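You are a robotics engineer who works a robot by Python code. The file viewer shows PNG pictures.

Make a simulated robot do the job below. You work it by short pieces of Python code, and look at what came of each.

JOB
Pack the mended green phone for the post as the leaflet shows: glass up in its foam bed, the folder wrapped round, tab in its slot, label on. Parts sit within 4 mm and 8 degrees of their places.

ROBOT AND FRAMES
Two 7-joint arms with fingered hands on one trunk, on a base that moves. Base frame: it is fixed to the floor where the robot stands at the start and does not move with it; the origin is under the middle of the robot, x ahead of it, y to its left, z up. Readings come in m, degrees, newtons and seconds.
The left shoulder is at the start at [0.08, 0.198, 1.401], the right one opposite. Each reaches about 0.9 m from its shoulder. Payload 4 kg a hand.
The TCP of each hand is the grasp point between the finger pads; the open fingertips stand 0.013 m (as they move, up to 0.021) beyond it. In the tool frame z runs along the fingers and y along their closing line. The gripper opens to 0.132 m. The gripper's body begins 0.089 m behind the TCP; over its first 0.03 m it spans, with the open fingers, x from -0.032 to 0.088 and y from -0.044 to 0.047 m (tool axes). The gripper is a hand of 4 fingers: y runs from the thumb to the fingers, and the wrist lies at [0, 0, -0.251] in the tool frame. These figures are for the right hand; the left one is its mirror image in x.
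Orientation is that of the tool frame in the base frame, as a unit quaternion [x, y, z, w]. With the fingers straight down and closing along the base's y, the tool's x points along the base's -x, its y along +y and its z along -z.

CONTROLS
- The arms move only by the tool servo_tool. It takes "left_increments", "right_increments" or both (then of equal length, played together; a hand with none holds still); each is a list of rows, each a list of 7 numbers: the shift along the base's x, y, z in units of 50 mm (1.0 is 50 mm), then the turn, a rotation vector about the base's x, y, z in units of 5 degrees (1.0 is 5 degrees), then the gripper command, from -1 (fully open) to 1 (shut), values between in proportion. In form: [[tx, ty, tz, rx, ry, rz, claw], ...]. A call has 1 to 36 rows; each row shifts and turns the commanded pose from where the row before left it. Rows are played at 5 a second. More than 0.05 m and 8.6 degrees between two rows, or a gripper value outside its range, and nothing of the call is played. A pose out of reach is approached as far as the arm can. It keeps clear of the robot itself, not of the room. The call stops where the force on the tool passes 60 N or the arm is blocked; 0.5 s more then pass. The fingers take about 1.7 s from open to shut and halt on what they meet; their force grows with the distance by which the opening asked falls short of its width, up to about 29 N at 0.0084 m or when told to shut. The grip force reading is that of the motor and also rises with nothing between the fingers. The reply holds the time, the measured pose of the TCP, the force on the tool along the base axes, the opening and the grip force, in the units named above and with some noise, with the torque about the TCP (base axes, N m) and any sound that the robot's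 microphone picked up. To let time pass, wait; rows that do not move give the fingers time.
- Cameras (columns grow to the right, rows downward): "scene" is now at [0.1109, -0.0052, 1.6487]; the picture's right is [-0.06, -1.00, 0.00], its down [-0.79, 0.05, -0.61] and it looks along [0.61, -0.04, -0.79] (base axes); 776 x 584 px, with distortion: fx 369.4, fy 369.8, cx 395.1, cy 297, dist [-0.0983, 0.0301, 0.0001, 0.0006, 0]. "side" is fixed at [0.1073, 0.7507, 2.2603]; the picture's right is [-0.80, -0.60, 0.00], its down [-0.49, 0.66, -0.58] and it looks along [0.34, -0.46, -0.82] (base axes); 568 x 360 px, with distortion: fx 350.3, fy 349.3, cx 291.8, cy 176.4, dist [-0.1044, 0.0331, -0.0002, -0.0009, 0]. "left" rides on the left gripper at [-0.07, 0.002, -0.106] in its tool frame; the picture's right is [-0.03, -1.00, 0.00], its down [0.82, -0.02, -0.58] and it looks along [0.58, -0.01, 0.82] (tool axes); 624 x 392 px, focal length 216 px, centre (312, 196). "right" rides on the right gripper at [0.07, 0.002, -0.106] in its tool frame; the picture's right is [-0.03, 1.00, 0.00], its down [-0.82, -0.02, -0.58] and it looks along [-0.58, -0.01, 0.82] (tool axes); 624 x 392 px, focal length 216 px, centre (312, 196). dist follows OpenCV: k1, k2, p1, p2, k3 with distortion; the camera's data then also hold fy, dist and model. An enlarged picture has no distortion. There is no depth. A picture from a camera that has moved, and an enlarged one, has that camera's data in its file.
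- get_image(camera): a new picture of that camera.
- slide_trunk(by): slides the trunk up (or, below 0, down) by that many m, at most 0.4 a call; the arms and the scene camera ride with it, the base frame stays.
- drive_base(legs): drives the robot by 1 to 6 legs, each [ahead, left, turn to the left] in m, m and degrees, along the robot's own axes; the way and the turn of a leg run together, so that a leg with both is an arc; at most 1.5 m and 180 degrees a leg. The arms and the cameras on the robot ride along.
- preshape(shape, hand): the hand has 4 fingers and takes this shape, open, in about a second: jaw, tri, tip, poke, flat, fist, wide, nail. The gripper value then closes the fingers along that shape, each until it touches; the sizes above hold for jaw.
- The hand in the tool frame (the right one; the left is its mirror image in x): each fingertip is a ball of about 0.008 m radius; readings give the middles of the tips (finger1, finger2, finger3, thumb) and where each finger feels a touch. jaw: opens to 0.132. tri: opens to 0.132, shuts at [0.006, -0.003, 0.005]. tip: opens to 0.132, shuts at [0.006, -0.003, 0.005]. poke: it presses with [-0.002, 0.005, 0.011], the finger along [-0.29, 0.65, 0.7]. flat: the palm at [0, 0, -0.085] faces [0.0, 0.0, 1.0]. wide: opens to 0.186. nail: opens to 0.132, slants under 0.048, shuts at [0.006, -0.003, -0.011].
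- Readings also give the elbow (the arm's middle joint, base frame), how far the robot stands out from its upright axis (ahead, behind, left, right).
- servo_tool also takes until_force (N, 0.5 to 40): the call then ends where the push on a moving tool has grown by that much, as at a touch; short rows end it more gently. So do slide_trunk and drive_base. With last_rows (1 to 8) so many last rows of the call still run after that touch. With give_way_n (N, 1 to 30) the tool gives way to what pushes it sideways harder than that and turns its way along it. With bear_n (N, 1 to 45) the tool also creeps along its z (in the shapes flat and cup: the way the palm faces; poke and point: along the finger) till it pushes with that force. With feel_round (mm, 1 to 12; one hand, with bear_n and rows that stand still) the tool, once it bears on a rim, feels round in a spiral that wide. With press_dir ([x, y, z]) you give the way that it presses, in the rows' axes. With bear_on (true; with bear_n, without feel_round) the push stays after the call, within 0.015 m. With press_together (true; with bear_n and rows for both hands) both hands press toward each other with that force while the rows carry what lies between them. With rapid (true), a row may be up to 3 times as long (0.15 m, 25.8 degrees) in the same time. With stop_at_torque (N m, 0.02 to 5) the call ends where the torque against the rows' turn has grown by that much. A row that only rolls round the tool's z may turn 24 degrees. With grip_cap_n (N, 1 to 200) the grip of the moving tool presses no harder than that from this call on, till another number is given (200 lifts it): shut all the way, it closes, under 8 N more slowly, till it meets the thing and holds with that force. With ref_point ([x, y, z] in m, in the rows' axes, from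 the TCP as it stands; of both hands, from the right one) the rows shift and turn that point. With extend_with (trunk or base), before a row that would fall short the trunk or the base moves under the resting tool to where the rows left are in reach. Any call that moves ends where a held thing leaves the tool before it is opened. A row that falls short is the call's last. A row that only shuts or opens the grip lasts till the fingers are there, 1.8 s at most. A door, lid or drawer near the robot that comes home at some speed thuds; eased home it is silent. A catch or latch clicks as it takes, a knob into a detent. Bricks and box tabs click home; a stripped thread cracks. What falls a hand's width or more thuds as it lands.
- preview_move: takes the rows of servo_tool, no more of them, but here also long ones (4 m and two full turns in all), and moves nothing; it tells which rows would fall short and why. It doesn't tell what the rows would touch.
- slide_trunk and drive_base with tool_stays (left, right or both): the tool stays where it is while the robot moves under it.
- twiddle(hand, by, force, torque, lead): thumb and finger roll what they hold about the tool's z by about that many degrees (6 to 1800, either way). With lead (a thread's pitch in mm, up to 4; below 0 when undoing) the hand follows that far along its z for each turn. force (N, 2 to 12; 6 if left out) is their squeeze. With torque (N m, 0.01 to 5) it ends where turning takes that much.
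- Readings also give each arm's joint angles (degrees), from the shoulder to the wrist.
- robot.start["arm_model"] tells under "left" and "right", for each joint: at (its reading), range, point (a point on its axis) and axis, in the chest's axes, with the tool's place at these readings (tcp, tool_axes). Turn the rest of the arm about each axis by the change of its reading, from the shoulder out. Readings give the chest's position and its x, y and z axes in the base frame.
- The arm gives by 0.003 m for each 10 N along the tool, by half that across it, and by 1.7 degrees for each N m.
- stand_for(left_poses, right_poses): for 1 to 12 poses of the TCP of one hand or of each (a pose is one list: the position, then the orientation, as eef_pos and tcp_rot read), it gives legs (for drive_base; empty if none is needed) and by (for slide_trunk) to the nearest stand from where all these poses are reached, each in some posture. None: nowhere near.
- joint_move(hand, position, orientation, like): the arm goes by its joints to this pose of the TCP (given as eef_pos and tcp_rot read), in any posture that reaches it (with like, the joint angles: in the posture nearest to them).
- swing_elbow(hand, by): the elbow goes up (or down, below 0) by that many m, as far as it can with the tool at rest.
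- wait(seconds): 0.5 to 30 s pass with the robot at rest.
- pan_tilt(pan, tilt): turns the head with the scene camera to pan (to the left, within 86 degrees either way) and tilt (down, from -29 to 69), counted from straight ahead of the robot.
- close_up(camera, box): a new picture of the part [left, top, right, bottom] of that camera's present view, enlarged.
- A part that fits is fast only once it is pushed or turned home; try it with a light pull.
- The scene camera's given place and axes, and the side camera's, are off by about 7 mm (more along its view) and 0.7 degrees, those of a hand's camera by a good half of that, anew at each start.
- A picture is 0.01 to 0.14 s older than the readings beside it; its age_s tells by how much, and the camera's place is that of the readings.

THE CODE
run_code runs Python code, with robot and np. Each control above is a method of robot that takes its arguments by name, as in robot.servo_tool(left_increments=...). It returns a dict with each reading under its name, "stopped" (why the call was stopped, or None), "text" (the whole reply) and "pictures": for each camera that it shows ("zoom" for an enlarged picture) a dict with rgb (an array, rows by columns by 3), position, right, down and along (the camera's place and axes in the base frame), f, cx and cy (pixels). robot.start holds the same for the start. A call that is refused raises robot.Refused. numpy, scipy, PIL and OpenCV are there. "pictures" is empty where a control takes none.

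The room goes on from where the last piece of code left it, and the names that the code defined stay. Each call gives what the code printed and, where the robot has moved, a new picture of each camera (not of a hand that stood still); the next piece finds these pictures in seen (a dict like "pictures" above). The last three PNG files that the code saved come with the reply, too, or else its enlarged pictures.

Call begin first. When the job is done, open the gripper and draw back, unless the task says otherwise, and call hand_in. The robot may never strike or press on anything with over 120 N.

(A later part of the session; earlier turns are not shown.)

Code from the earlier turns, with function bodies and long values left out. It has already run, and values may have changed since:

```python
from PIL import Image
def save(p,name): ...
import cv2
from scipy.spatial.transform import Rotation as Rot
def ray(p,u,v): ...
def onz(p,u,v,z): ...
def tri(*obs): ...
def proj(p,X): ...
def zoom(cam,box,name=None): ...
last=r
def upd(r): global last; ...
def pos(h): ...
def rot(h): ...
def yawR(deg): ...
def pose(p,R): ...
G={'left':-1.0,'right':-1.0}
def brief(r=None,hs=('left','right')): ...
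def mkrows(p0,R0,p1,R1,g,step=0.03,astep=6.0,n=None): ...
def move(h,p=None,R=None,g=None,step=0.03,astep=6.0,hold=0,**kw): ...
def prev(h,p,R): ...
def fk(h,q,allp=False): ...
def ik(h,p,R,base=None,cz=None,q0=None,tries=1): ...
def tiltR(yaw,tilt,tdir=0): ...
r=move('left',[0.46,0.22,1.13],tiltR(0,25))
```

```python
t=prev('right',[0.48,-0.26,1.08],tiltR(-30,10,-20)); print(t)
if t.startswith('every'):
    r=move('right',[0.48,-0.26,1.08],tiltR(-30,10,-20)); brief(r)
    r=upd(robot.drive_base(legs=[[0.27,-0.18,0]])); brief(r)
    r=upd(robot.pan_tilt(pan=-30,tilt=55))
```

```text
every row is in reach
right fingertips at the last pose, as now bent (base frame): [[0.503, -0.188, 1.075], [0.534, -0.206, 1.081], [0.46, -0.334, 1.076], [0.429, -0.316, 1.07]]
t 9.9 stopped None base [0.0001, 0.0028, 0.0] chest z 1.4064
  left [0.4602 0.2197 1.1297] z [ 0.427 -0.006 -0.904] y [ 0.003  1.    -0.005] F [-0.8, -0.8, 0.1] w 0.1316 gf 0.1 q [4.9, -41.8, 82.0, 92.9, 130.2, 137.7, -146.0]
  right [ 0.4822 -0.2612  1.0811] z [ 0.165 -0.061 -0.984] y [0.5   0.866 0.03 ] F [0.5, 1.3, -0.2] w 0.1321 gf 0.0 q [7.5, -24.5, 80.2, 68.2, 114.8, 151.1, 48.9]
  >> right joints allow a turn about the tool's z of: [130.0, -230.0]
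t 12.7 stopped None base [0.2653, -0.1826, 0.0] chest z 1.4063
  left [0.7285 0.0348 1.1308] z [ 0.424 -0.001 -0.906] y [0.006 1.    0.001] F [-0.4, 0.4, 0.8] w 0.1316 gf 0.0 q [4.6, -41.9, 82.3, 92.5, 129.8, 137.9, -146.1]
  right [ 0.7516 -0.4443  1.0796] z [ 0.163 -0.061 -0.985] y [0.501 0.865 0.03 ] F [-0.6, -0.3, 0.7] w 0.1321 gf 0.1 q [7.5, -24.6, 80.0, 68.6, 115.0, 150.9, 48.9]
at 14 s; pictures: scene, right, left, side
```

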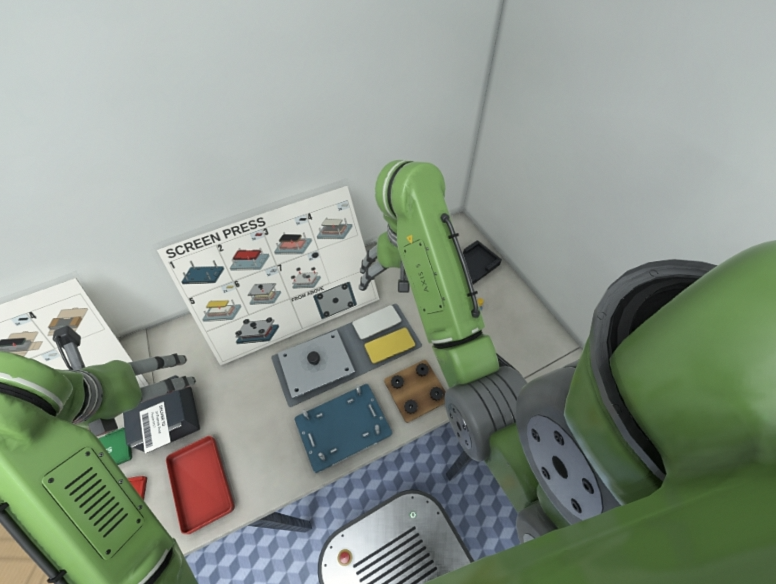

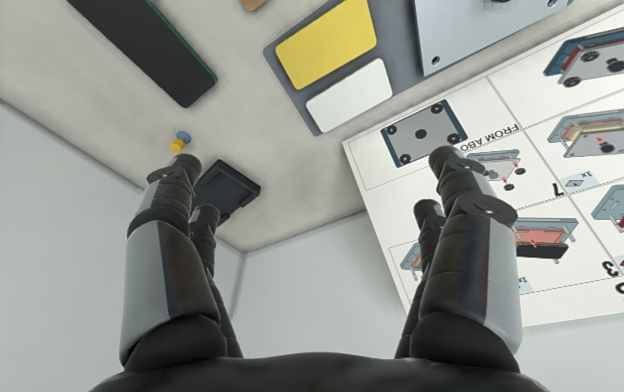

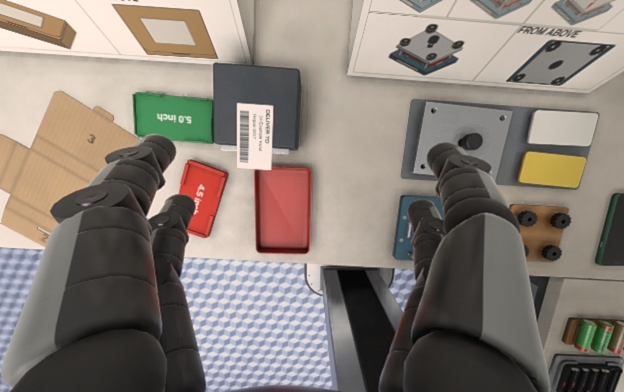

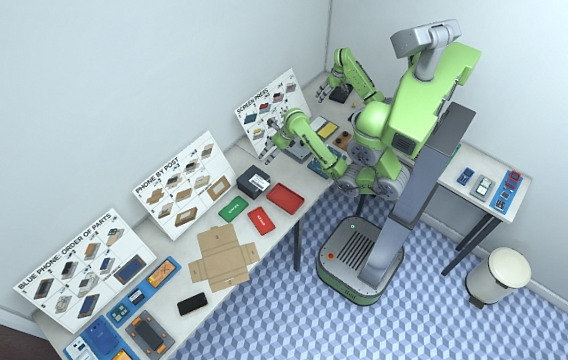

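```python
t=prev('right',[0.76,-0.66,1.09],yawR(-80)); print(t)
if t.startswith('every'):
    r=move('right',[0.76,-0.66,1.09],yawR(-80)); brief(r)
    r=upd(robot.slide_trunk(by=-0.12)); brief(r)
    print(r['left_elbow'],r['right_elbow'])
```

```text
every row is in reach
right fingertips at the last pose, as now bent (base frame): [[0.829, -0.63, 1.086], [0.835, -0.665, 1.086], [0.69, -0.691, 1.086], [0.683, -0.655, 1.086]]
t 17.0 stopped None base [0.2652, -0.1825, 0.0] chest z 1.4169
  left [0.7295 0.0345 1.1306] z [ 0.424 -0.003 -0.906] y [ 0.006  1.    -0.001] F [0.0, 0.0, 0.5] w 0.1316 gf 0.1 q [4.7, -40.4, 78.3, 94.6, 130.4, 137.0, -145.6]
  right [ 0.7595 -0.6588  1.0902] z [ 0.    -0.003 -1.   ] y [ 0.984  0.176 -0.   ] F [0.0, -0.3, 0.5] w 0.1321 gf 0.2 q [34.1, 10.8, 65.4, 38.5, 115.8, 152.7, 71.6]
  >> right joints allow a turn about the tool's z of: [110.0, -260.0]
t 19.0 stopped None base [0.2652, -0.1825, 0.0] chest z 1.2996
  left [0.7271 0.0354 1.0105] z [ 0.424 -0.003 -0.906] y [ 0.006  1.    -0.001] F [1.2, 0.5, 0.3] w 0.1316 gf 0.0 q [4.6, -39.6, 76.6, 95.6, 130.1, 137.4, -145.8]
  right [ 0.7605 -0.6594  0.9706] z [ 0.    -0.003 -1.   ] y [ 0.984  0.176 -0.   ] F [1.0, -0.3, 0.6] w 0.1321 gf 0.0 q [34.1, 10.7, 64.8, 39.2, 115.9, 152.6, 71.6]
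[0.3709, 0.0149, 1.057] [0.5175, -0.4924, 1.128]
at 19 s; pictures: scene, right, left, side
```

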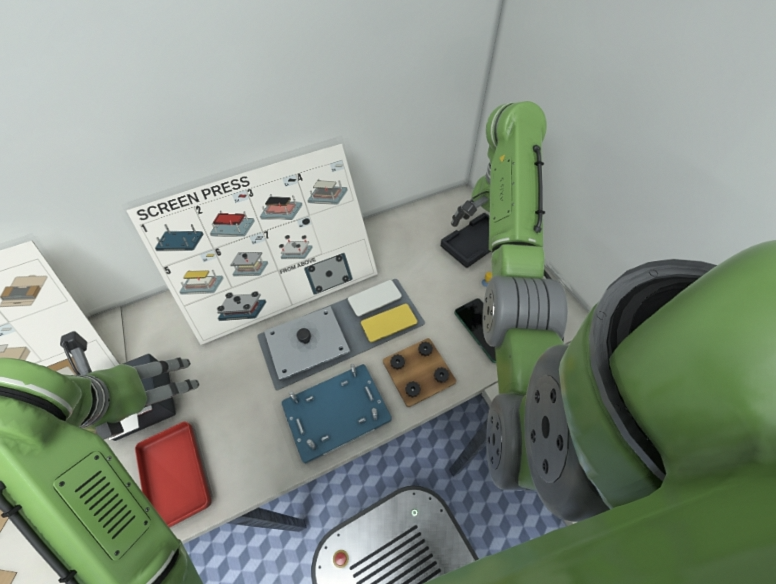

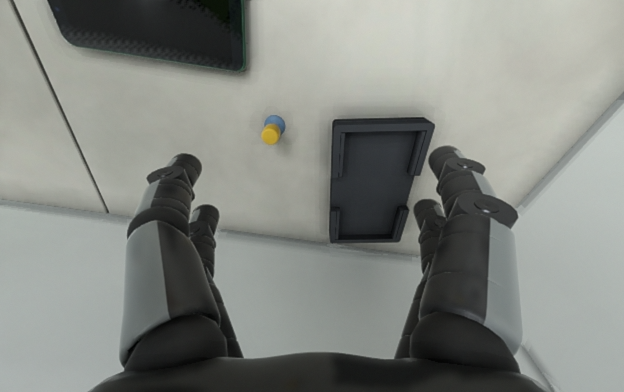

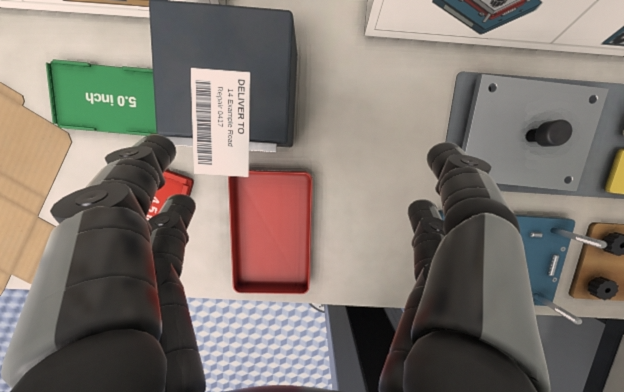

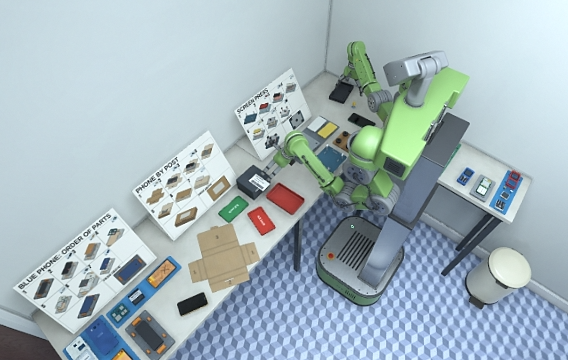

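```python
def show(p,name,gamma=1.0,marks=None,scale=1,lines=None):
    a=np.asarray(p['rgb']).astype(float)/255
    a=(255*a**gamma).astype(np.uint8).copy()
    if scale!=1: a=cv2.resize(a,None,fx=scale,fy=scale,interpolation=cv2.INTER_CUBIC)
    if marks is not None:
        for u,v in proj(p,np.array(marks)):
            cv2.drawMarker(a,(int(round((u+0.5)*scale-0.5)),int(round((v+0.5)*scale-0.5))),(255,0,0),cv2.MARKER_CROSS,9,1)
    if lines is not None:
        for L in lines:
            uv=(proj(p,np.array(L))+0.5)*scale-0.5
            cv2.polylines(a,[np.round(uv*16).astype(np.int32)],False,(255,0,0),1,cv2.LINE_AA,4)
    Image.fromarray(a).save(name)
def zat(cam,X,w,name=None,gamma=1.0,**kw):
    p=robot.get_image(camera=cam)['pictures'][cam]
    H,W=p['rgb'].shape[:2]; u,v=proj(p,X)[0]; hh=w*H/W
    l=min(max(u-w/2,0),W-w); t=min(max(v-hh/2,0),H-hh)
    z=zoom(cam,[l,t,l+w,t+hh])
    if cam in('left','right'): z['tp']=pos(cam); z['tR']=rot(cam)
    if name: show(z,name,gamma,**kw)
    return z
b1=zat('right',[0.84,-0.735,0.85],230,'a.png',0.6)
r=move('right',[0.83,-0.69,0.96],yawR(-80)); brief(r,['right'])
b2=zat('right',[0.84,-0.735,0.85],290,'b.png',0.6)
print({k:v for k,v in b2.items() if k!='rgb'})
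```

```text
t 20.1 stopped None base [0.2652, -0.1825, 0.0] chest z 1.3002
  right [ 0.8283 -0.6906  0.9597] z [-0.006 -0.    -1.   ] y [ 0.984  0.176 -0.006] F [-0.2, 0.4, 0.2] w 0.1321 gf 0.1 q [32.8, 35.3, 39.7, 32.6, 127.8, 137.4, 85.0]
  >> right joints allow a turn about the tool's z of: [100.0, -260.0]
{'position': array([ 0.8189, -0.6213,  1.0659]), 'right': array([ 0.9885,  0.151 , -0.0042]), 'down': array([ 0.1256, -0.8063,  0.578 ]), 'along': array([ 0.0839, -0.5719, -0.816 ]), 'f': 463.7, 'cx': 303.4, 'cy': 254.1, 'age_s': 0.103, 'tp': array([ 0.8283, -0.6906,  0.9597]), 'tR': Rotation.from_matrix(array([[-0.176 ,  0.9844, -0.0056],
                            [ 0.9844,  0.176 , -0.0005],
                            [ 0.0005, -0.0056, -1.    ]]))}
at 20 s; pictures: scene, right, side, a.png, b.png
```

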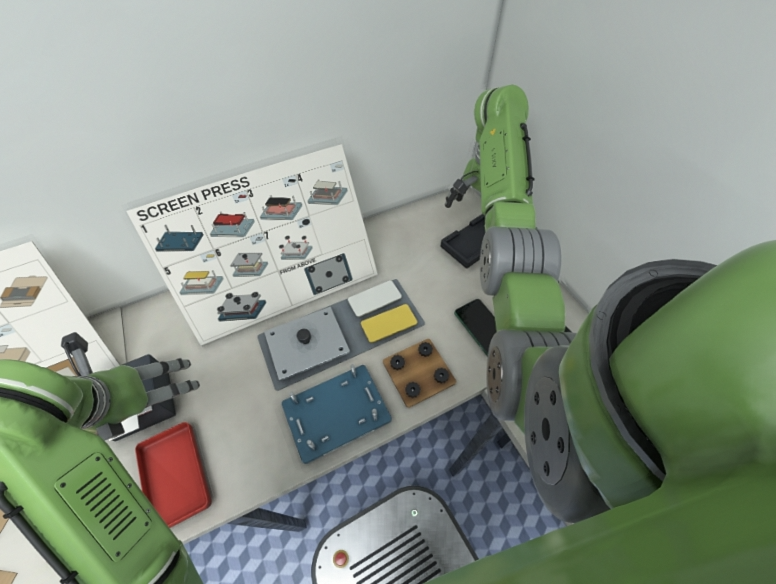

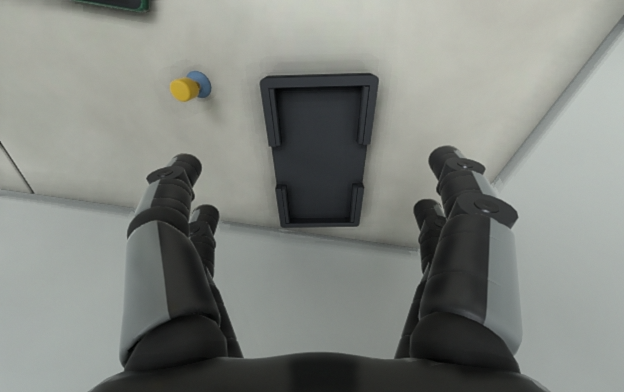

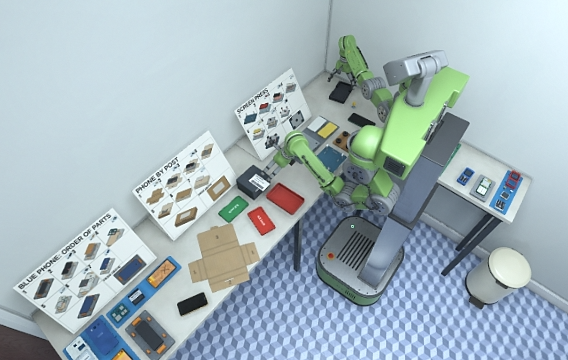

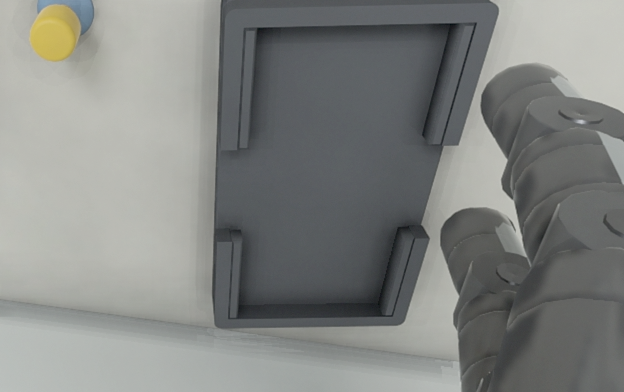

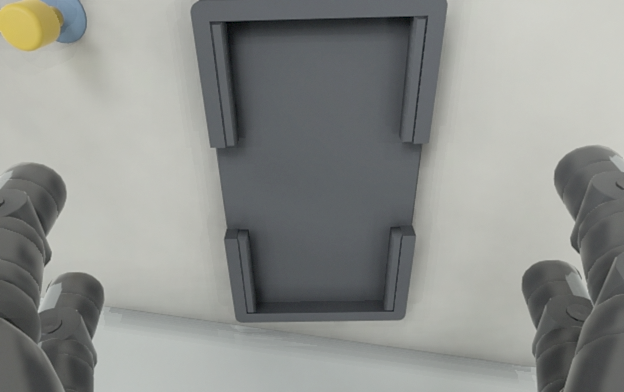

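```python
P={'inner near L':((244,28),(210,22)),'inner near R':((477,23),(427,16)),'wallend L near out':((222,151),(210,148)),'wallend R near out':((458,145),(429,143)),
'wallend L far out':((216,241),(224,238)),'wallend R far out':((429,238),(416,235)),'inner far L':((229,319),(247,313)),'inner far R':((392,316),(394,311)),'knob':((54,37),(21,27))}
for k,(a,b) in P.items(): print(k,tri((b1,*a),(b2,*b)))
b3=zoom('right',[150,50,420,240]); b3['tp']=pos('right'); b3['tR']=rot('right'); show(b3,'a.png',0.6)
```

```text
inner near L (array([ 0.7868, -0.6569,  0.8658]), [0.0004, 0.0004])
inner near R (array([ 0.8697, -0.642 ,  0.8666]), [0.0004, 0.0004])
wallend L near out (array([ 0.7891, -0.7078,  0.8684]), [0.0006, 0.0006])
wallend R near out (array([ 0.8869, -0.6923,  0.864 ]), [0.0004, 0.0004])
wallend L far out (array([ 0.7974, -0.7584,  0.8641]), [0.0004, 0.0004])
wallend R far out (array([ 0.8954, -0.7414,  0.8643]), [0.0003, 0.0003])
inner far L (array([ 0.8136, -0.8056,  0.8676]), [0.0006, 0.0006])
inner far R (array([ 0.8981, -0.7943,  0.8639]), [0.0005, 0.0005])
knob (array([ 0.7198, -0.6667,  0.8777]), [0.0008, 0.0008])
at 20 s; pictures: a.png
```

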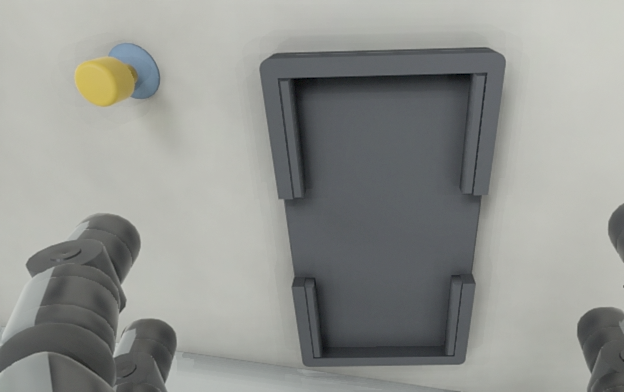

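```python
c=np.array([onz(b3,u,v,0.865) for u,v in [(278,79),(487,73),(455,355),(314,358)]]); print(c)
bc=c.mean(0); ax=(c[2]+c[3]-c[0]-c[1]); print(np.linalg.norm(ax)/2,np.linalg.norm(c[0]-c[1])); ax/=np.linalg.norm(ax); th=np.degrees(np.arctan2(ax[1],ax[0])); print(bc,th)
gp=bc-0.05*ax
r=move('right',[gp[0],gp[1],0.895],yawR(th)); brief(r,['right'])
b4=zoom('right',[112,0,512,251]); show(b4,'a.png',0.6)
```

```text
[[ 0.7865 -0.6576  0.865 ]
 [ 0.8702 -0.6425  0.865 ]
 [ 0.8978 -0.7934  0.865 ]
 [ 0.8136 -0.8091  0.865 ]]
0.15364290742041004 0.08514200432523293
[ 0.842  -0.7256  0.865 ] -79.74700085104169
t 21.7 stopped None base [0.2652, -0.1825, 0.0] chest z 1.3002
  right [ 0.8335 -0.6777  0.8936] z [ 0.008  0.004 -1.   ] y [0.984 0.176 0.009] F [-0.5, -0.8, 0.4] w 0.1321 gf 0.0 q [31.5, 33.8, 30.2, 37.8, 135.6, 126.7, 93.5]
  >> right joints allow a turn about the tool's z of: [80.0, -270.0]
at 22 s; pictures: scene, right, side, a.png
```

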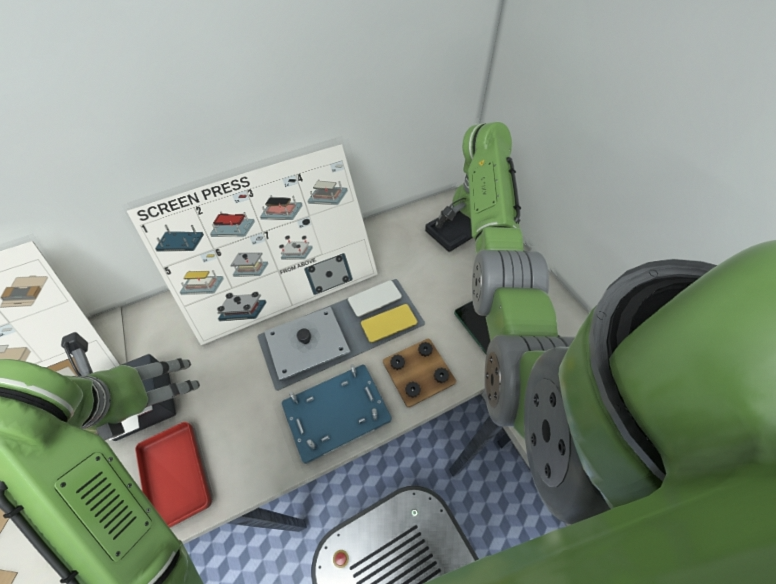

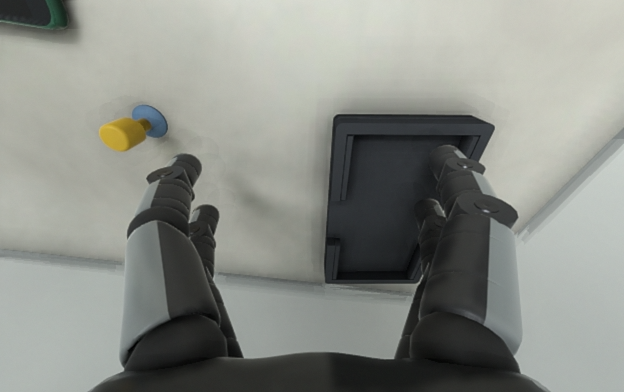

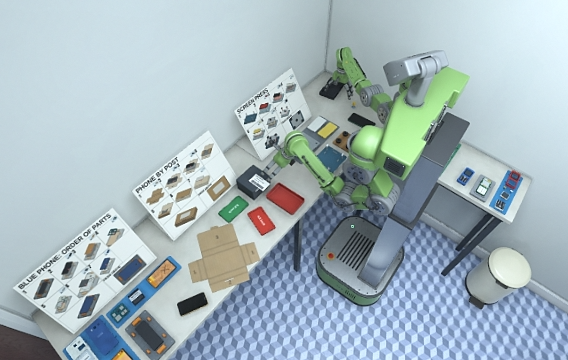

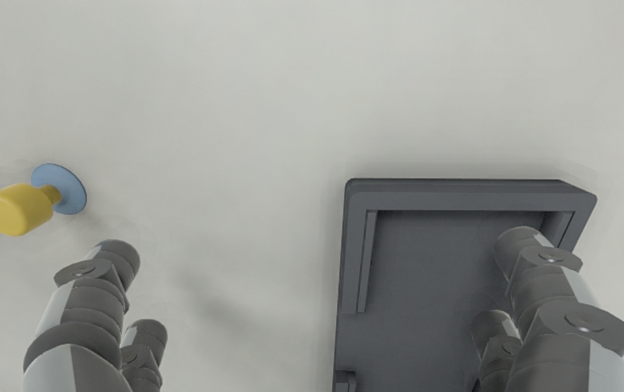

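```python
print(r['text'])
print('cup base before',onz(b3,134,70,0.843),'now',onz(b4,59,189,0.843))
print([onz(b4,u,v,0.865) for u,v in [(367,210),(575,212)]])
r=move('right',[0.85,-0.68,0.95],yawR(th)); brief(r,['right'])
b5=zat('right',[0.89,-0.72,0.85],330,'a.png',0.6)
```

```text
t: 21.7
left_eef_pos: [0.7272, 0.0352, 1.0101]
left_tcp_rot: [0.003, 0.976, -0.001, 0.217]
left_force: [0.1, 0.6, 0.3]
left_moment: [0.01, -0.01, -0.01]
left_grip_width: 0.1316
left_grip_force: 0.0
left_shape: jaw
left_fingertips: [[-0.0181, 0.0732, 0.0052], [0.0179, 0.0741, 0.0046], [0.018, -0.0745, 0.0046], [-0.0178, -0.0743, 0.0047]]
left_joint angles: [4.6, -39.6, 76.4, 95.8, 130.3, 137.2, -145.6]
left_elbow: [0.3709, 0.0149, 1.057]
right_eef_pos: [0.8335, -0.6777, 0.8936]
right_tcp_rot: [0.642, 0.767, 0.004, 0.002]
right_force: [-0.5, -0.8, 0.4]
right_moment: [0.01, -0.01, -0.01]
right_grip_width: 0.1321
right_grip_force: 0.0
right_shape: jaw
right_fingertips: [[0.018, 0.0742, 0.0049], [-0.0182, 0.0742, 0.0054], [-0.0181, -0.0741, 0.0052], [0.0178, -0.0738, 0.0056]]
right_joint angles: [31.5, 33.8, 30.2, 37.8, 135.6, 126.7, 93.5]
right_elbow: [0.5698, -0.5151, 1.1181]
right joints allow a turn about the tool's z of: [80.0, -270.0]
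trunk travel left (down, up): [-0.707, 0.133]
robot x, y, heading: [0.2652, -0.1825, 0.0]
stands out: [0.653, 0.275, 0.301, 0.552]
chest position: [0.2704, -0.1822, 1.3002]
chest axes: [[1.0, -0.0014, -0.0021], [0.0014, 1.0, 0.0009], [0.0021, -0.0009, 1.0]]
head pan, tilt: [-30.1, 55.0]
cup base before [ 0.7187 -0.6677  0.843 ] now [ 0.715  -0.6688  0.843 ]
[array([ 0.8521, -0.6503,  0.865 ]), array([ 0.938 , -0.6383,  0.865 ])]
t 22.6 stopped None base [0.2652, -0.1825, 0.0] chest z 1.3001
  right [ 0.8505 -0.6793  0.9503] z [-0.004  0.001 -1.   ] y [ 0.984  0.176 -0.004] F [0.0, 0.4, 0.3] w 0.1321 gf 0.0 q [30.7, 40.2, 32.4, 32.8, 130.5, 133.7, 89.6]
  >> right joints allow a turn about the tool's z of: [90.0, -270.0]
at 23 s; pictures: scene, right, side, a.png
```

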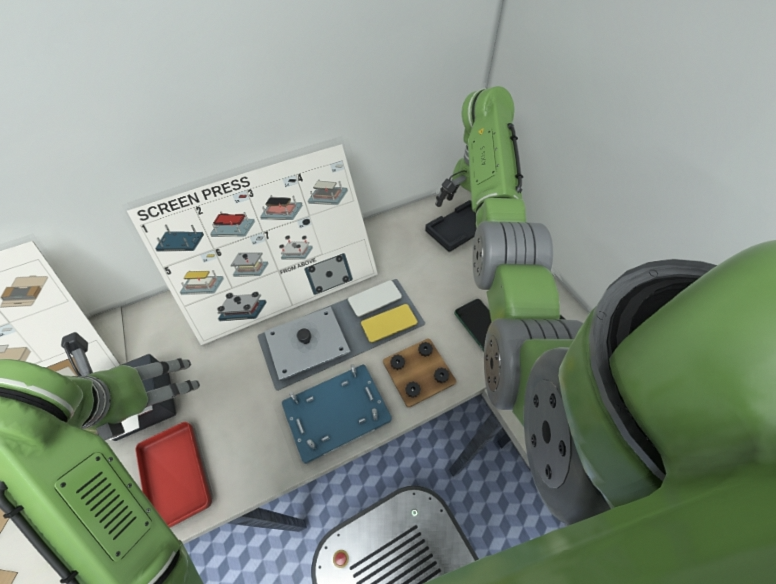

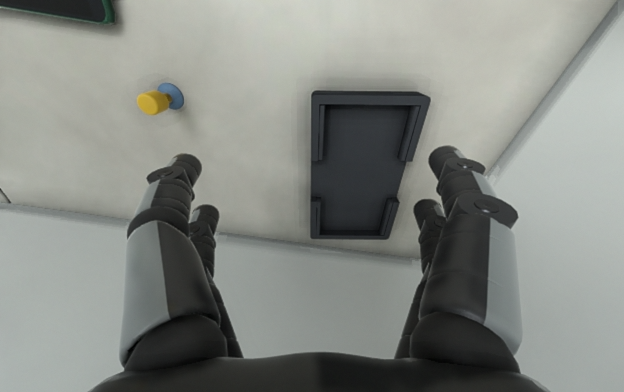

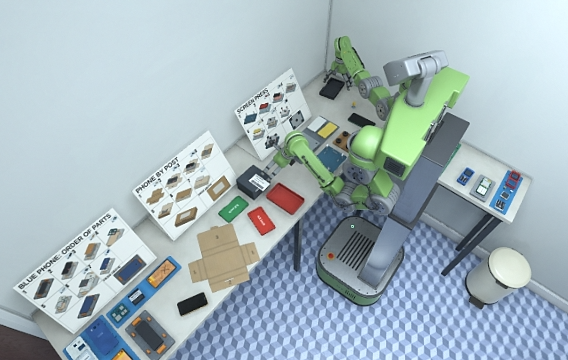

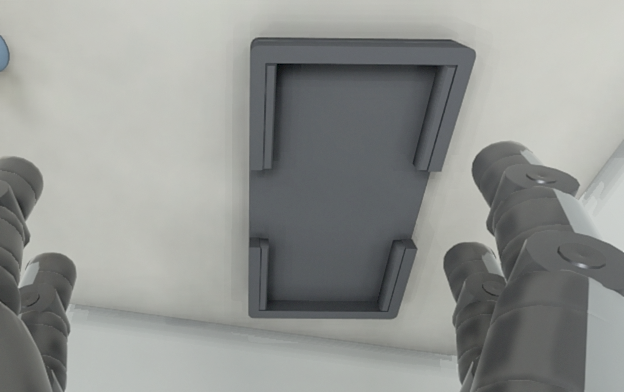

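```python
c=np.array([onz(b5,u,v,0.865) for u,v in [(266,64),(458,66),(389,311),(259,310)]]); print(c)
bc=c.mean(0); ax=(c[2]+c[3]-c[0]-c[1]); print(np.linalg.norm(ax)/2,np.linalg.norm(c[0]-c[1])); ax/=np.linalg.norm(ax); th=np.degrees(np.arctan2(ax[1],ax[0])); print(bc,th)
gp=bc-0.05*ax; print(gp)
pr=seen['right']
print('back wall',[onz(pr,u,v,0.843) for u,v in [(490,172),(560,85),(612,15)]])
for cz in (1.30,1.25,1.22):
  for b in ([0.265,-0.1825,0],[0.29,-0.19,0]):
    print(cz,b,ik('right',[gp[0],gp[1],0.855],yawR(th),b,cz)[:2],ik('right',[gp[0],gp[1],0.93],yawR(th),b,cz)[:2])
print(prev('right',[gp[0],gp[1],0.855],yawR(th)))
```

```text
[[ 0.8507 -0.6501  0.865 ]
 [ 0.9346 -0.6379  0.865 ]
 [ 0.9568 -0.7881  0.865 ]
 [ 0.8724 -0.8006  0.865 ]]
0.15193012729492741 0.08482469563798632
[ 0.9036 -0.7192  0.865 ] -81.70243760063637
[ 0.8964 -0.6697  0.865 ]
back wall [array([ 1.0521, -0.6953,  0.843 ]), array([ 1.0589, -0.6061,  0.843 ]), array([ 1.0594, -0.5579,  0.843 ])]
1.3 [0.265, -0.1825, 0] (np.float64(0.0244), array([ 28.,  73., -12.,  19., 152.,  93., 116.])) (np.float64(0.0), array([ 28.,  61.,   9.,  24., 141., 116., 106.]))
1.3 [0.29, -0.19, 0] (np.float64(0.0), array([ 28.,  50.,  12.,  28., 145., 109., 108.])) (np.float64(0.0), array([ 28.,  46.,  23.,  31., 136., 126.,  99.]))
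1.25 [0.265, -0.1825, 0] (np.float64(0.0), array([ 28.,  63.,   4.,  23., 145., 110., 109.])) (np.float64(0.0), array([ 28.,  60.,  15.,  25., 136., 126., 100.]))
1.25 [0.29, -0.19, 0] (np.float64(0.0), array([ 28.,  47.,  20.,  31., 139., 121., 102.])) (np.float64(0.0), array([ 28.,  47.,  29.,  30., 130., 135.,  93.]))
1.22 [0.265, -0.1825, 0] (np.float64(0.0), array([ 28.,  61.,  10.,  25., 141., 117., 105.])) (np.float64(0.0), array([ 28.,  61.,  18.,  24., 133., 131.,  97.]))
1.22 [0.29, -0.19, 0] (np.float64(0.0), array([ 28.,  46.,  24.,  31., 135., 127.,  99.])) (np.float64(0.0), array([ 28.,  49.,  33.,  27., 127., 139.,  90.]))
every row is in reach
right fingertips at the last pose, as now bent (base frame): [[0.967, -0.641, 0.851], [0.972, -0.677, 0.851], [0.826, -0.698, 0.851], [0.82, -0.662, 0.851]]
at 23 s; pictures: scene, side
```

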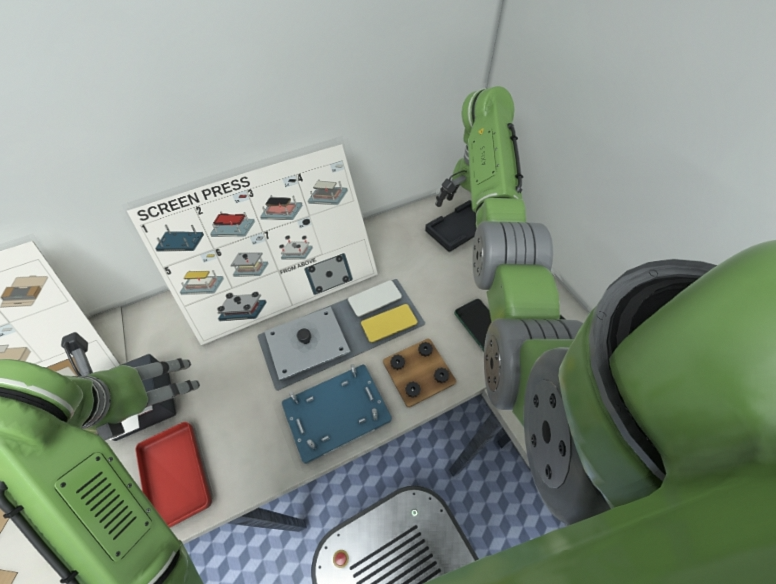

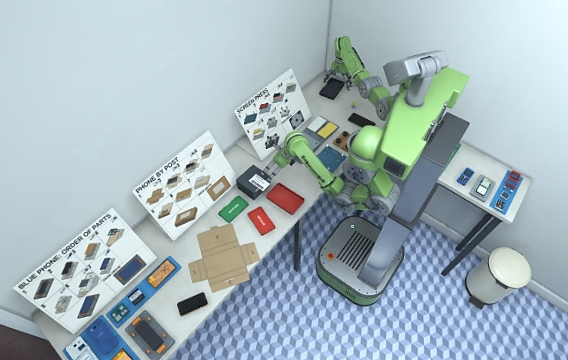

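```python
r=upd(robot.slide_trunk(by=-0.04,tool_stays='both')); brief(r)
r=move('right',[gp[0],gp[1],0.95],yawR(th))
r=move('right',[gp[0],gp[1],0.895],yawR(th)); brief(r,['right'])
b6=zoom('right',[112,30,512,281]); show(b6,'a.png',0.6,marks=c)
```

```text
t 24.5 stopped None base [0.2652, -0.1825, 0.0] chest z 1.2952
  left [0.7294 0.0358 1.01  ] z [ 0.424 -0.003 -0.906] y [ 0.006  1.    -0.001] F [-0.5, 0.2, -0.1] w 0.1316 gf 0.2 q [4.6, -38.8, 76.8, 95.8, 128.5, 139.6, -147.3]
  right [ 0.8501 -0.6803  0.9518] z [-0.004  0.001 -1.   ] y [ 0.985  0.175 -0.004] F [0.1, 0.2, -0.2] w 0.1321 gf 0.1 q [30.8, 40.5, 32.6, 33.4, 129.3, 135.5, 88.3]
  >> right hand out of reach, approached as far as the arm can: row 1
t 26.5 stopped None base [0.2652, -0.1825, 0.0] chest z 1.2952
  right [ 0.896  -0.6685  0.8961] z [-0.001 -0.002 -1.   ] y [ 0.989  0.147 -0.002] F [-0.3, -0.5, -0.3] w 0.1321 gf 0.1 q [27.8, 58.2, 6.8, 28.3, 142.3, 114.1, 106.1]
  >> right joints allow a turn about the tool's z of: [60.0, -280.0]
at 26 s; pictures: scene, right, side, a.png
```

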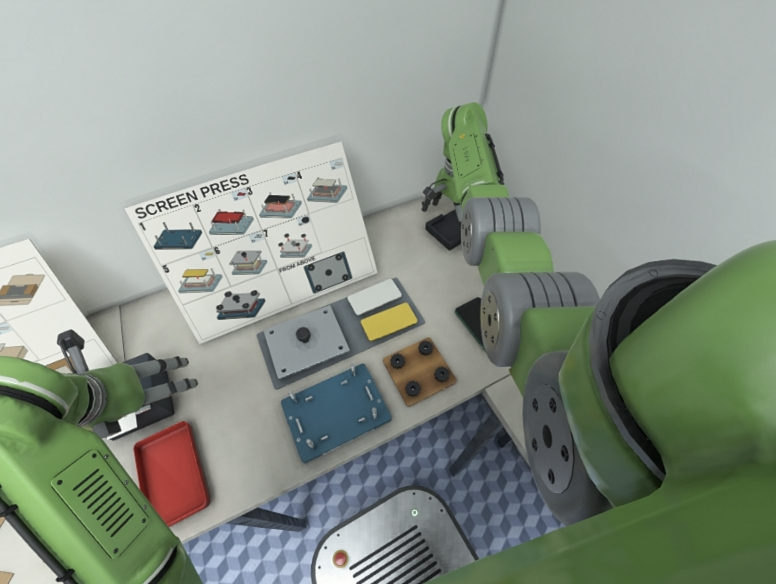

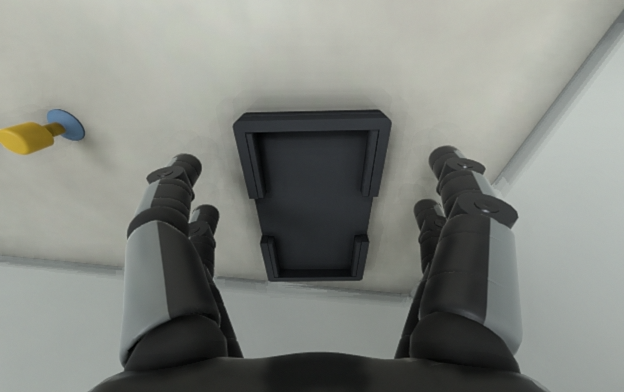

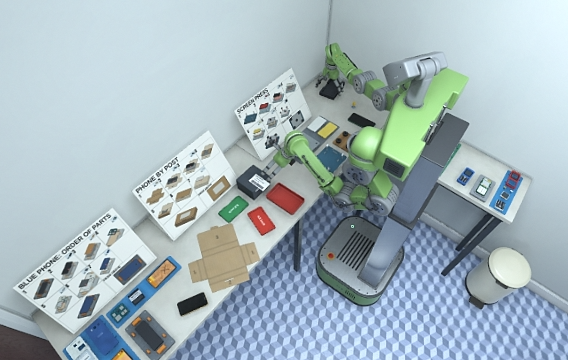

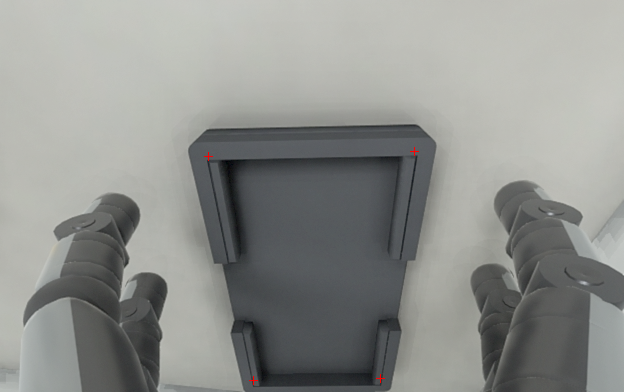

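```python
r=move('right',[gp[0]-0.001,gp[1]-0.002,0.845],yawR(th),step=0.004,until_force=2.5); brief(r,['right']); print(r['right_fingertips'])
```

```text
t 29.1 stopped stopped in row 11 (right hand): the force on the tool changed by as much as was asked; the commanded pose now lies on the row's line, as far along as the tool got base [0.2652, -0.1825, 0.0] chest z 1.2952
  right [ 0.8968 -0.6714  0.8619] z [ 0.  0. -1.] y [0.989 0.147 0.   ] F [-1.1, 1.6, 0.9] w 0.1322 gf 0.2 q [27.9, 64.5, -2.6, 23.8, 147.7, 103.3, 111.3]
  >> right_touch: [[0.0177, 0.0738, 0.0129], [-0.0186, 0.074, 0.0137], -, -] | right joints allow a turn about the tool's z of: [60.0, -290.0] | stopped in row 11 (right hand): the force on the tool changed by as much as was asked; the commanded pose now lies on the row's line, as far along as the tool got
[[0.018, 0.0742, 0.0049], [-0.0182, 0.0742, 0.0054], [-0.0181, -0.0741, 0.0052], [0.0178, -0.0738, 0.0056]]
at 29 s; pictures: scene, right, side
```

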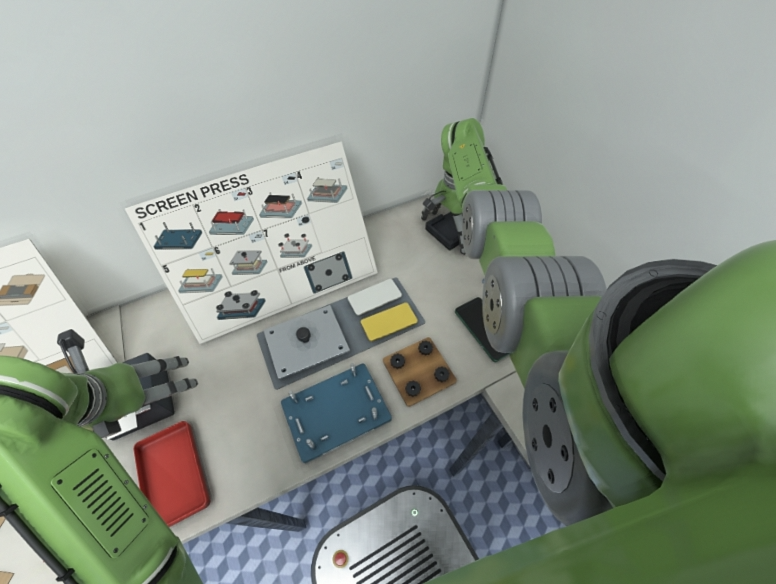

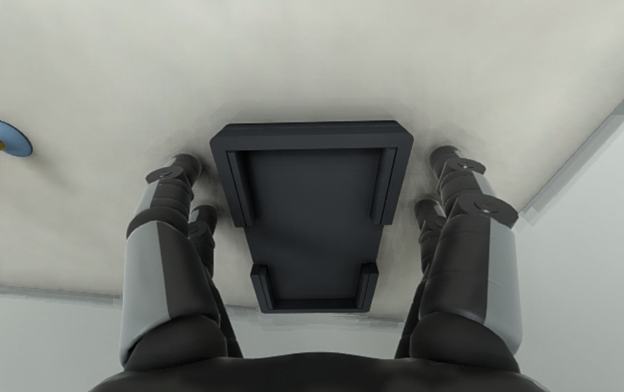

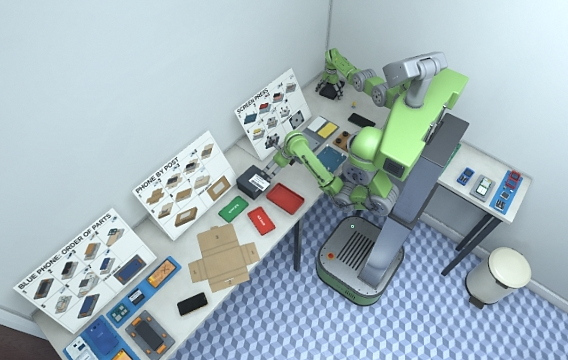

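```python
ZT=0.849
def gw(w): return float(np.clip(1-2*w/0.132,-1,1))
def grip(h,g,n=6,hold=2,**kw):
    rows=[[0]*6+[float(x)] for x in np.linspace(G[h],g,n+1)[1:]]+[[0]*6+[float(g)]]*hold
    G[h]=g
    return upd(robot.servo_tool(**{h+'_increments':rows},**kw))
r=move('right',pos('right')+[0,0,0.004],yawR(th))
r=grip('right',gw(0.085),n=8,grip_cap_n=12); brief(r,['right']); print(r['right_fingertips'])
```

```text
t 34.2 stopped None base [0.2652, -0.1825, 0.0] chest z 1.2952
  right [ 0.896  -0.67    0.8664] z [ 0.004  0.01  -1.   ] y [0.991 0.137 0.005] F [-0.5, 0.0, 0.7] w 0.0929 gf 11.7 q [28.1, 62.8, -0.7, 25.1, 147.3, 105.4, 110.6]
  >> right_touch: [[0.0177, 0.0485, 0.0058], [-0.0185, 0.0478, 0.0059], [-0.0175, -0.0487, 0.006], [0.0174, -0.0478, 0.0069]] | right joints allow a turn about the tool's z of: [60.0, -280.0]
[[0.0178, 0.0529, 0.006], [-0.0186, 0.0529, 0.0063], [-0.0183, -0.0528, 0.0065], [0.0183, -0.0532, 0.007]]
at 34 s; pictures: scene, right, side
```

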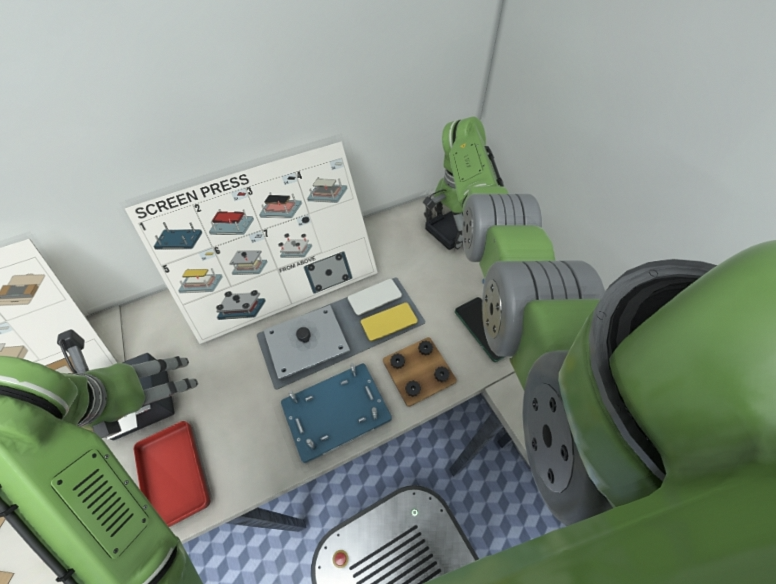

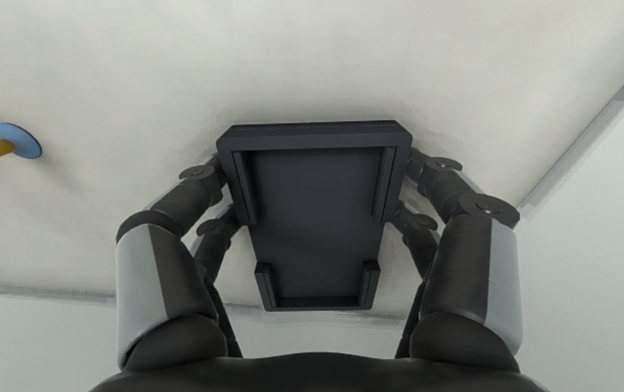

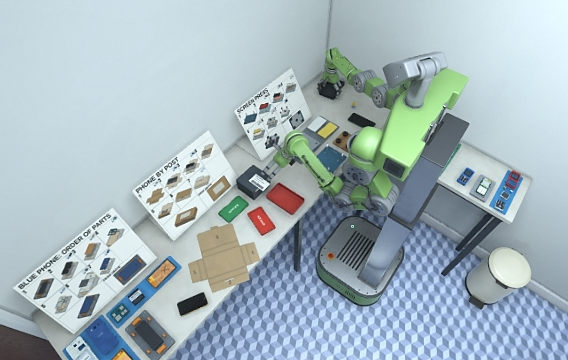

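```python
r=move('right',pos('right')+[0,0,0.03],yawR(th),step=0.008)
r=move('right',[0.86,-0.65,0.96],yawR(th),step=0.02); brief(r,['right'])
r=move('right',[0.74,-0.56,0.97],yawR(th),step=0.025); brief(r,['right'])
r=upd(robot.slide_trunk(by=0.10)); brief(r)
```

```text
t 37.1 stopped None base [0.2652, -0.1825, 0.0] chest z 1.2952
  right [ 0.859  -0.6496  0.961 ] z [-0.     0.003 -1.   ] y [0.99  0.144 0.   ] F [1.3, -0.2, 0.5] w 0.0929 gf 12.1 q [27.9, 38.8, 32.6, 38.2, 125.2, 141.4, 88.8]
  >> right_touch: [[0.0177, 0.0479, 0.0057], [-0.0173, 0.0486, 0.0054], [-0.0177, -0.0484, 0.0059], [0.0181, -0.0483, 0.0061]] | right joints allow a turn about the tool's z of: [90.0, -270.0]
t 38.8 stopped None base [0.2652, -0.1825, 0.0] chest z 1.3177
  right [ 0.7415 -0.5602  0.9701] z [ 0.001  0.002 -1.   ] y [0.99  0.144 0.002] F [0.1, 0.2, -0.5] w 0.0929 gf 12.1 q [24.6, -9.9, 77.7, 48.3, 112.7, 156.5, 79.6]
  >> right_touch: [[0.0184, 0.0475, 0.0056], [-0.0177, 0.0479, 0.0065], [-0.0177, -0.0487, 0.0067], [0.0174, -0.0473, 0.0063]] | right joints allow a turn about the tool's z of: [100.0, -260.0]
t 40.5 stopped None base [0.2652, -0.1825, 0.0] chest z 1.4144
  left [0.7284 0.0357 1.1106] z [ 0.424 -0.003 -0.906] y [ 0.006  1.    -0.001] F [0.1, 0.3, -0.2] w 0.1316 gf 0.1 q [4.6, -34.4, 67.5, 100.5, 128.8, 139.2, -147.0]
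  right [ 0.7422 -0.5596  1.0696] z [ 0.001  0.002 -1.   ] y [0.99  0.144 0.002] F [0.9, -0.4, 0.1] w 0.0929 gf 12.7 q [24.7, -9.9, 78.7, 47.2, 112.8, 156.4, 79.7]
  >> right_touch: [[0.0177, 0.0479, 0.0059], [-0.0179, 0.0483, 0.0057], [-0.0178, -0.0482, 0.0062], [0.0178, -0.0485, 0.0056]]
at 41 s; pictures: scene, right, left, side
```

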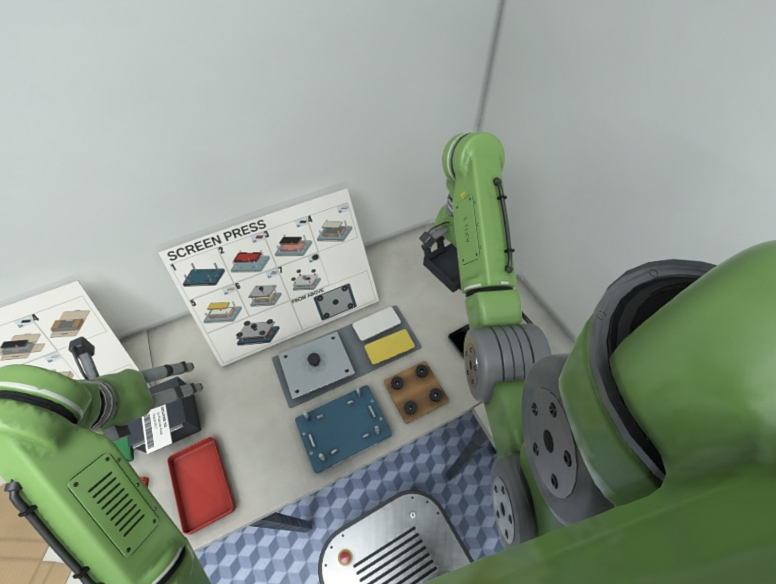

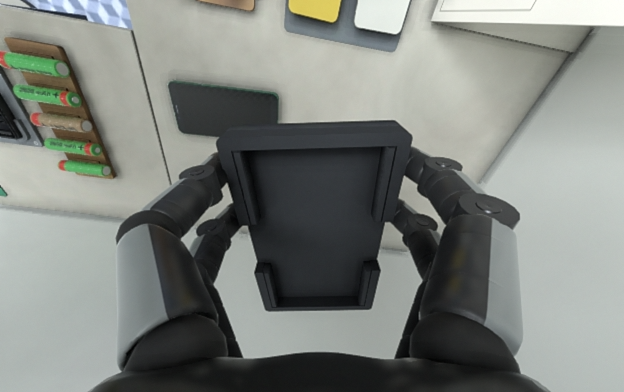

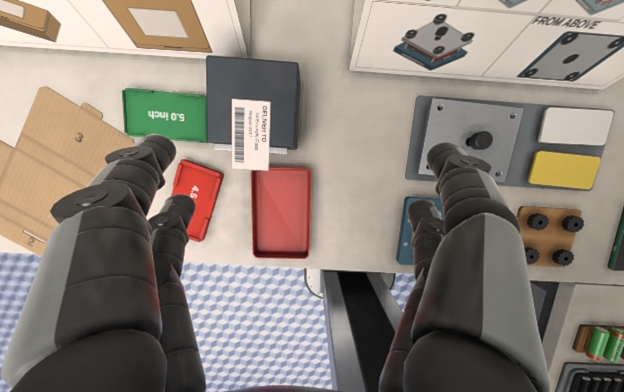

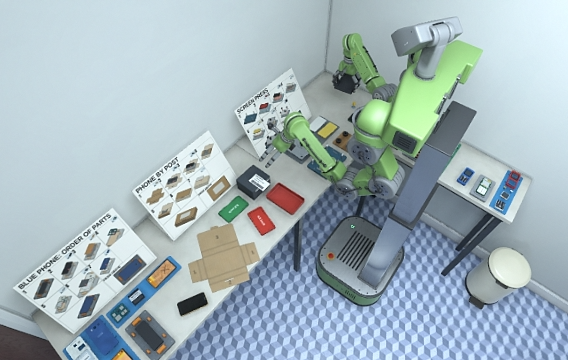

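```python
r=upd(robot.drive_base(legs=[[-0.10,0.10,0],[0,0.85,0],[0,0,-32]])); brief(r)
def drive_to(x,y,h,**kw):
    b=last['robot x, y, heading']; d=Rot.from_euler('z',-b[2],degrees=True).apply([x-b[0],y-b[1],0])
    return upd(robot.drive_base(legs=[[float(d[0]),float(d[1]),float(h-b[2])]],**kw))
r=upd(robot.pan_tilt(pan=0,tilt=58))
```

```text
t 48.1 stopped None base [0.1721, 0.7766, -32.3] chest z 1.4137
  left [0.6773 0.7138 1.1111] z [ 0.358 -0.229 -0.905] y [0.54  0.841 0.001] F [0.2, 0.8, 1.3] w 0.1316 gf 0.0 q [4.6, -34.5, 67.6, 100.5, 128.8, 139.2, -147.1]
  right [0.3679 0.2039 1.0702] z [ 0.003 -0.001 -1.   ] y [ 0.913 -0.408  0.003] F [-1.0, -0.4, -0.3] w 0.0928 gf 11.2 q [24.7, -10.0, 78.9, 47.1, 112.8, 156.5, 79.6]
  >> right_touch: [[0.0183, 0.0476, 0.0064], [-0.0183, 0.048, 0.0064], [-0.0183, -0.0477, 0.0057], [0.0172, -0.0491, 0.0064]]
at 49 s; pictures: scene, right, left, side
```

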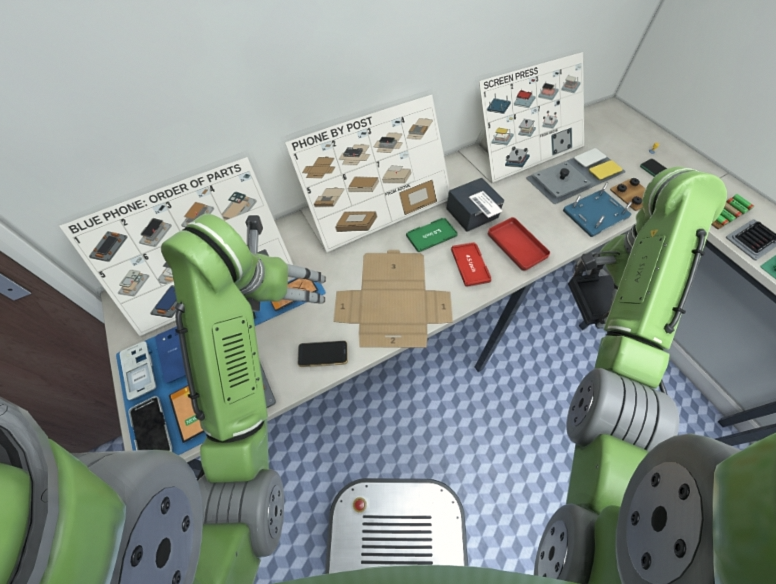

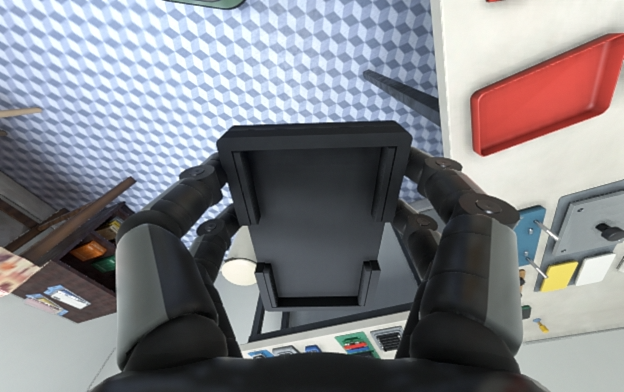

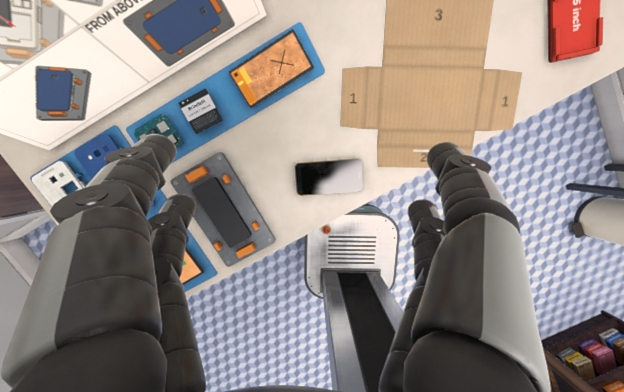

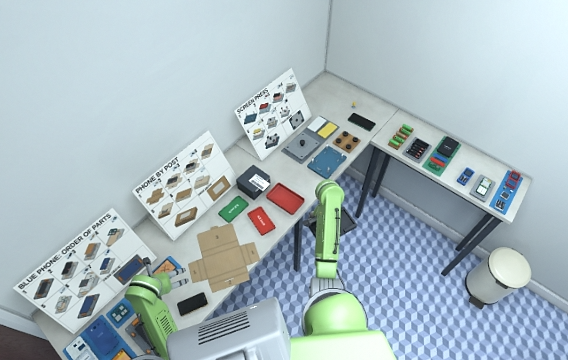

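```python
f1=zoom('scene',[320,243,468,355],'a.png')
zoom('scene',[290,130,370,190],'b.png')
zoom('scene',[360,105,440,165],'c.png');
```

```text
at 49 s; pictures: a.png, b.png, c.png
```

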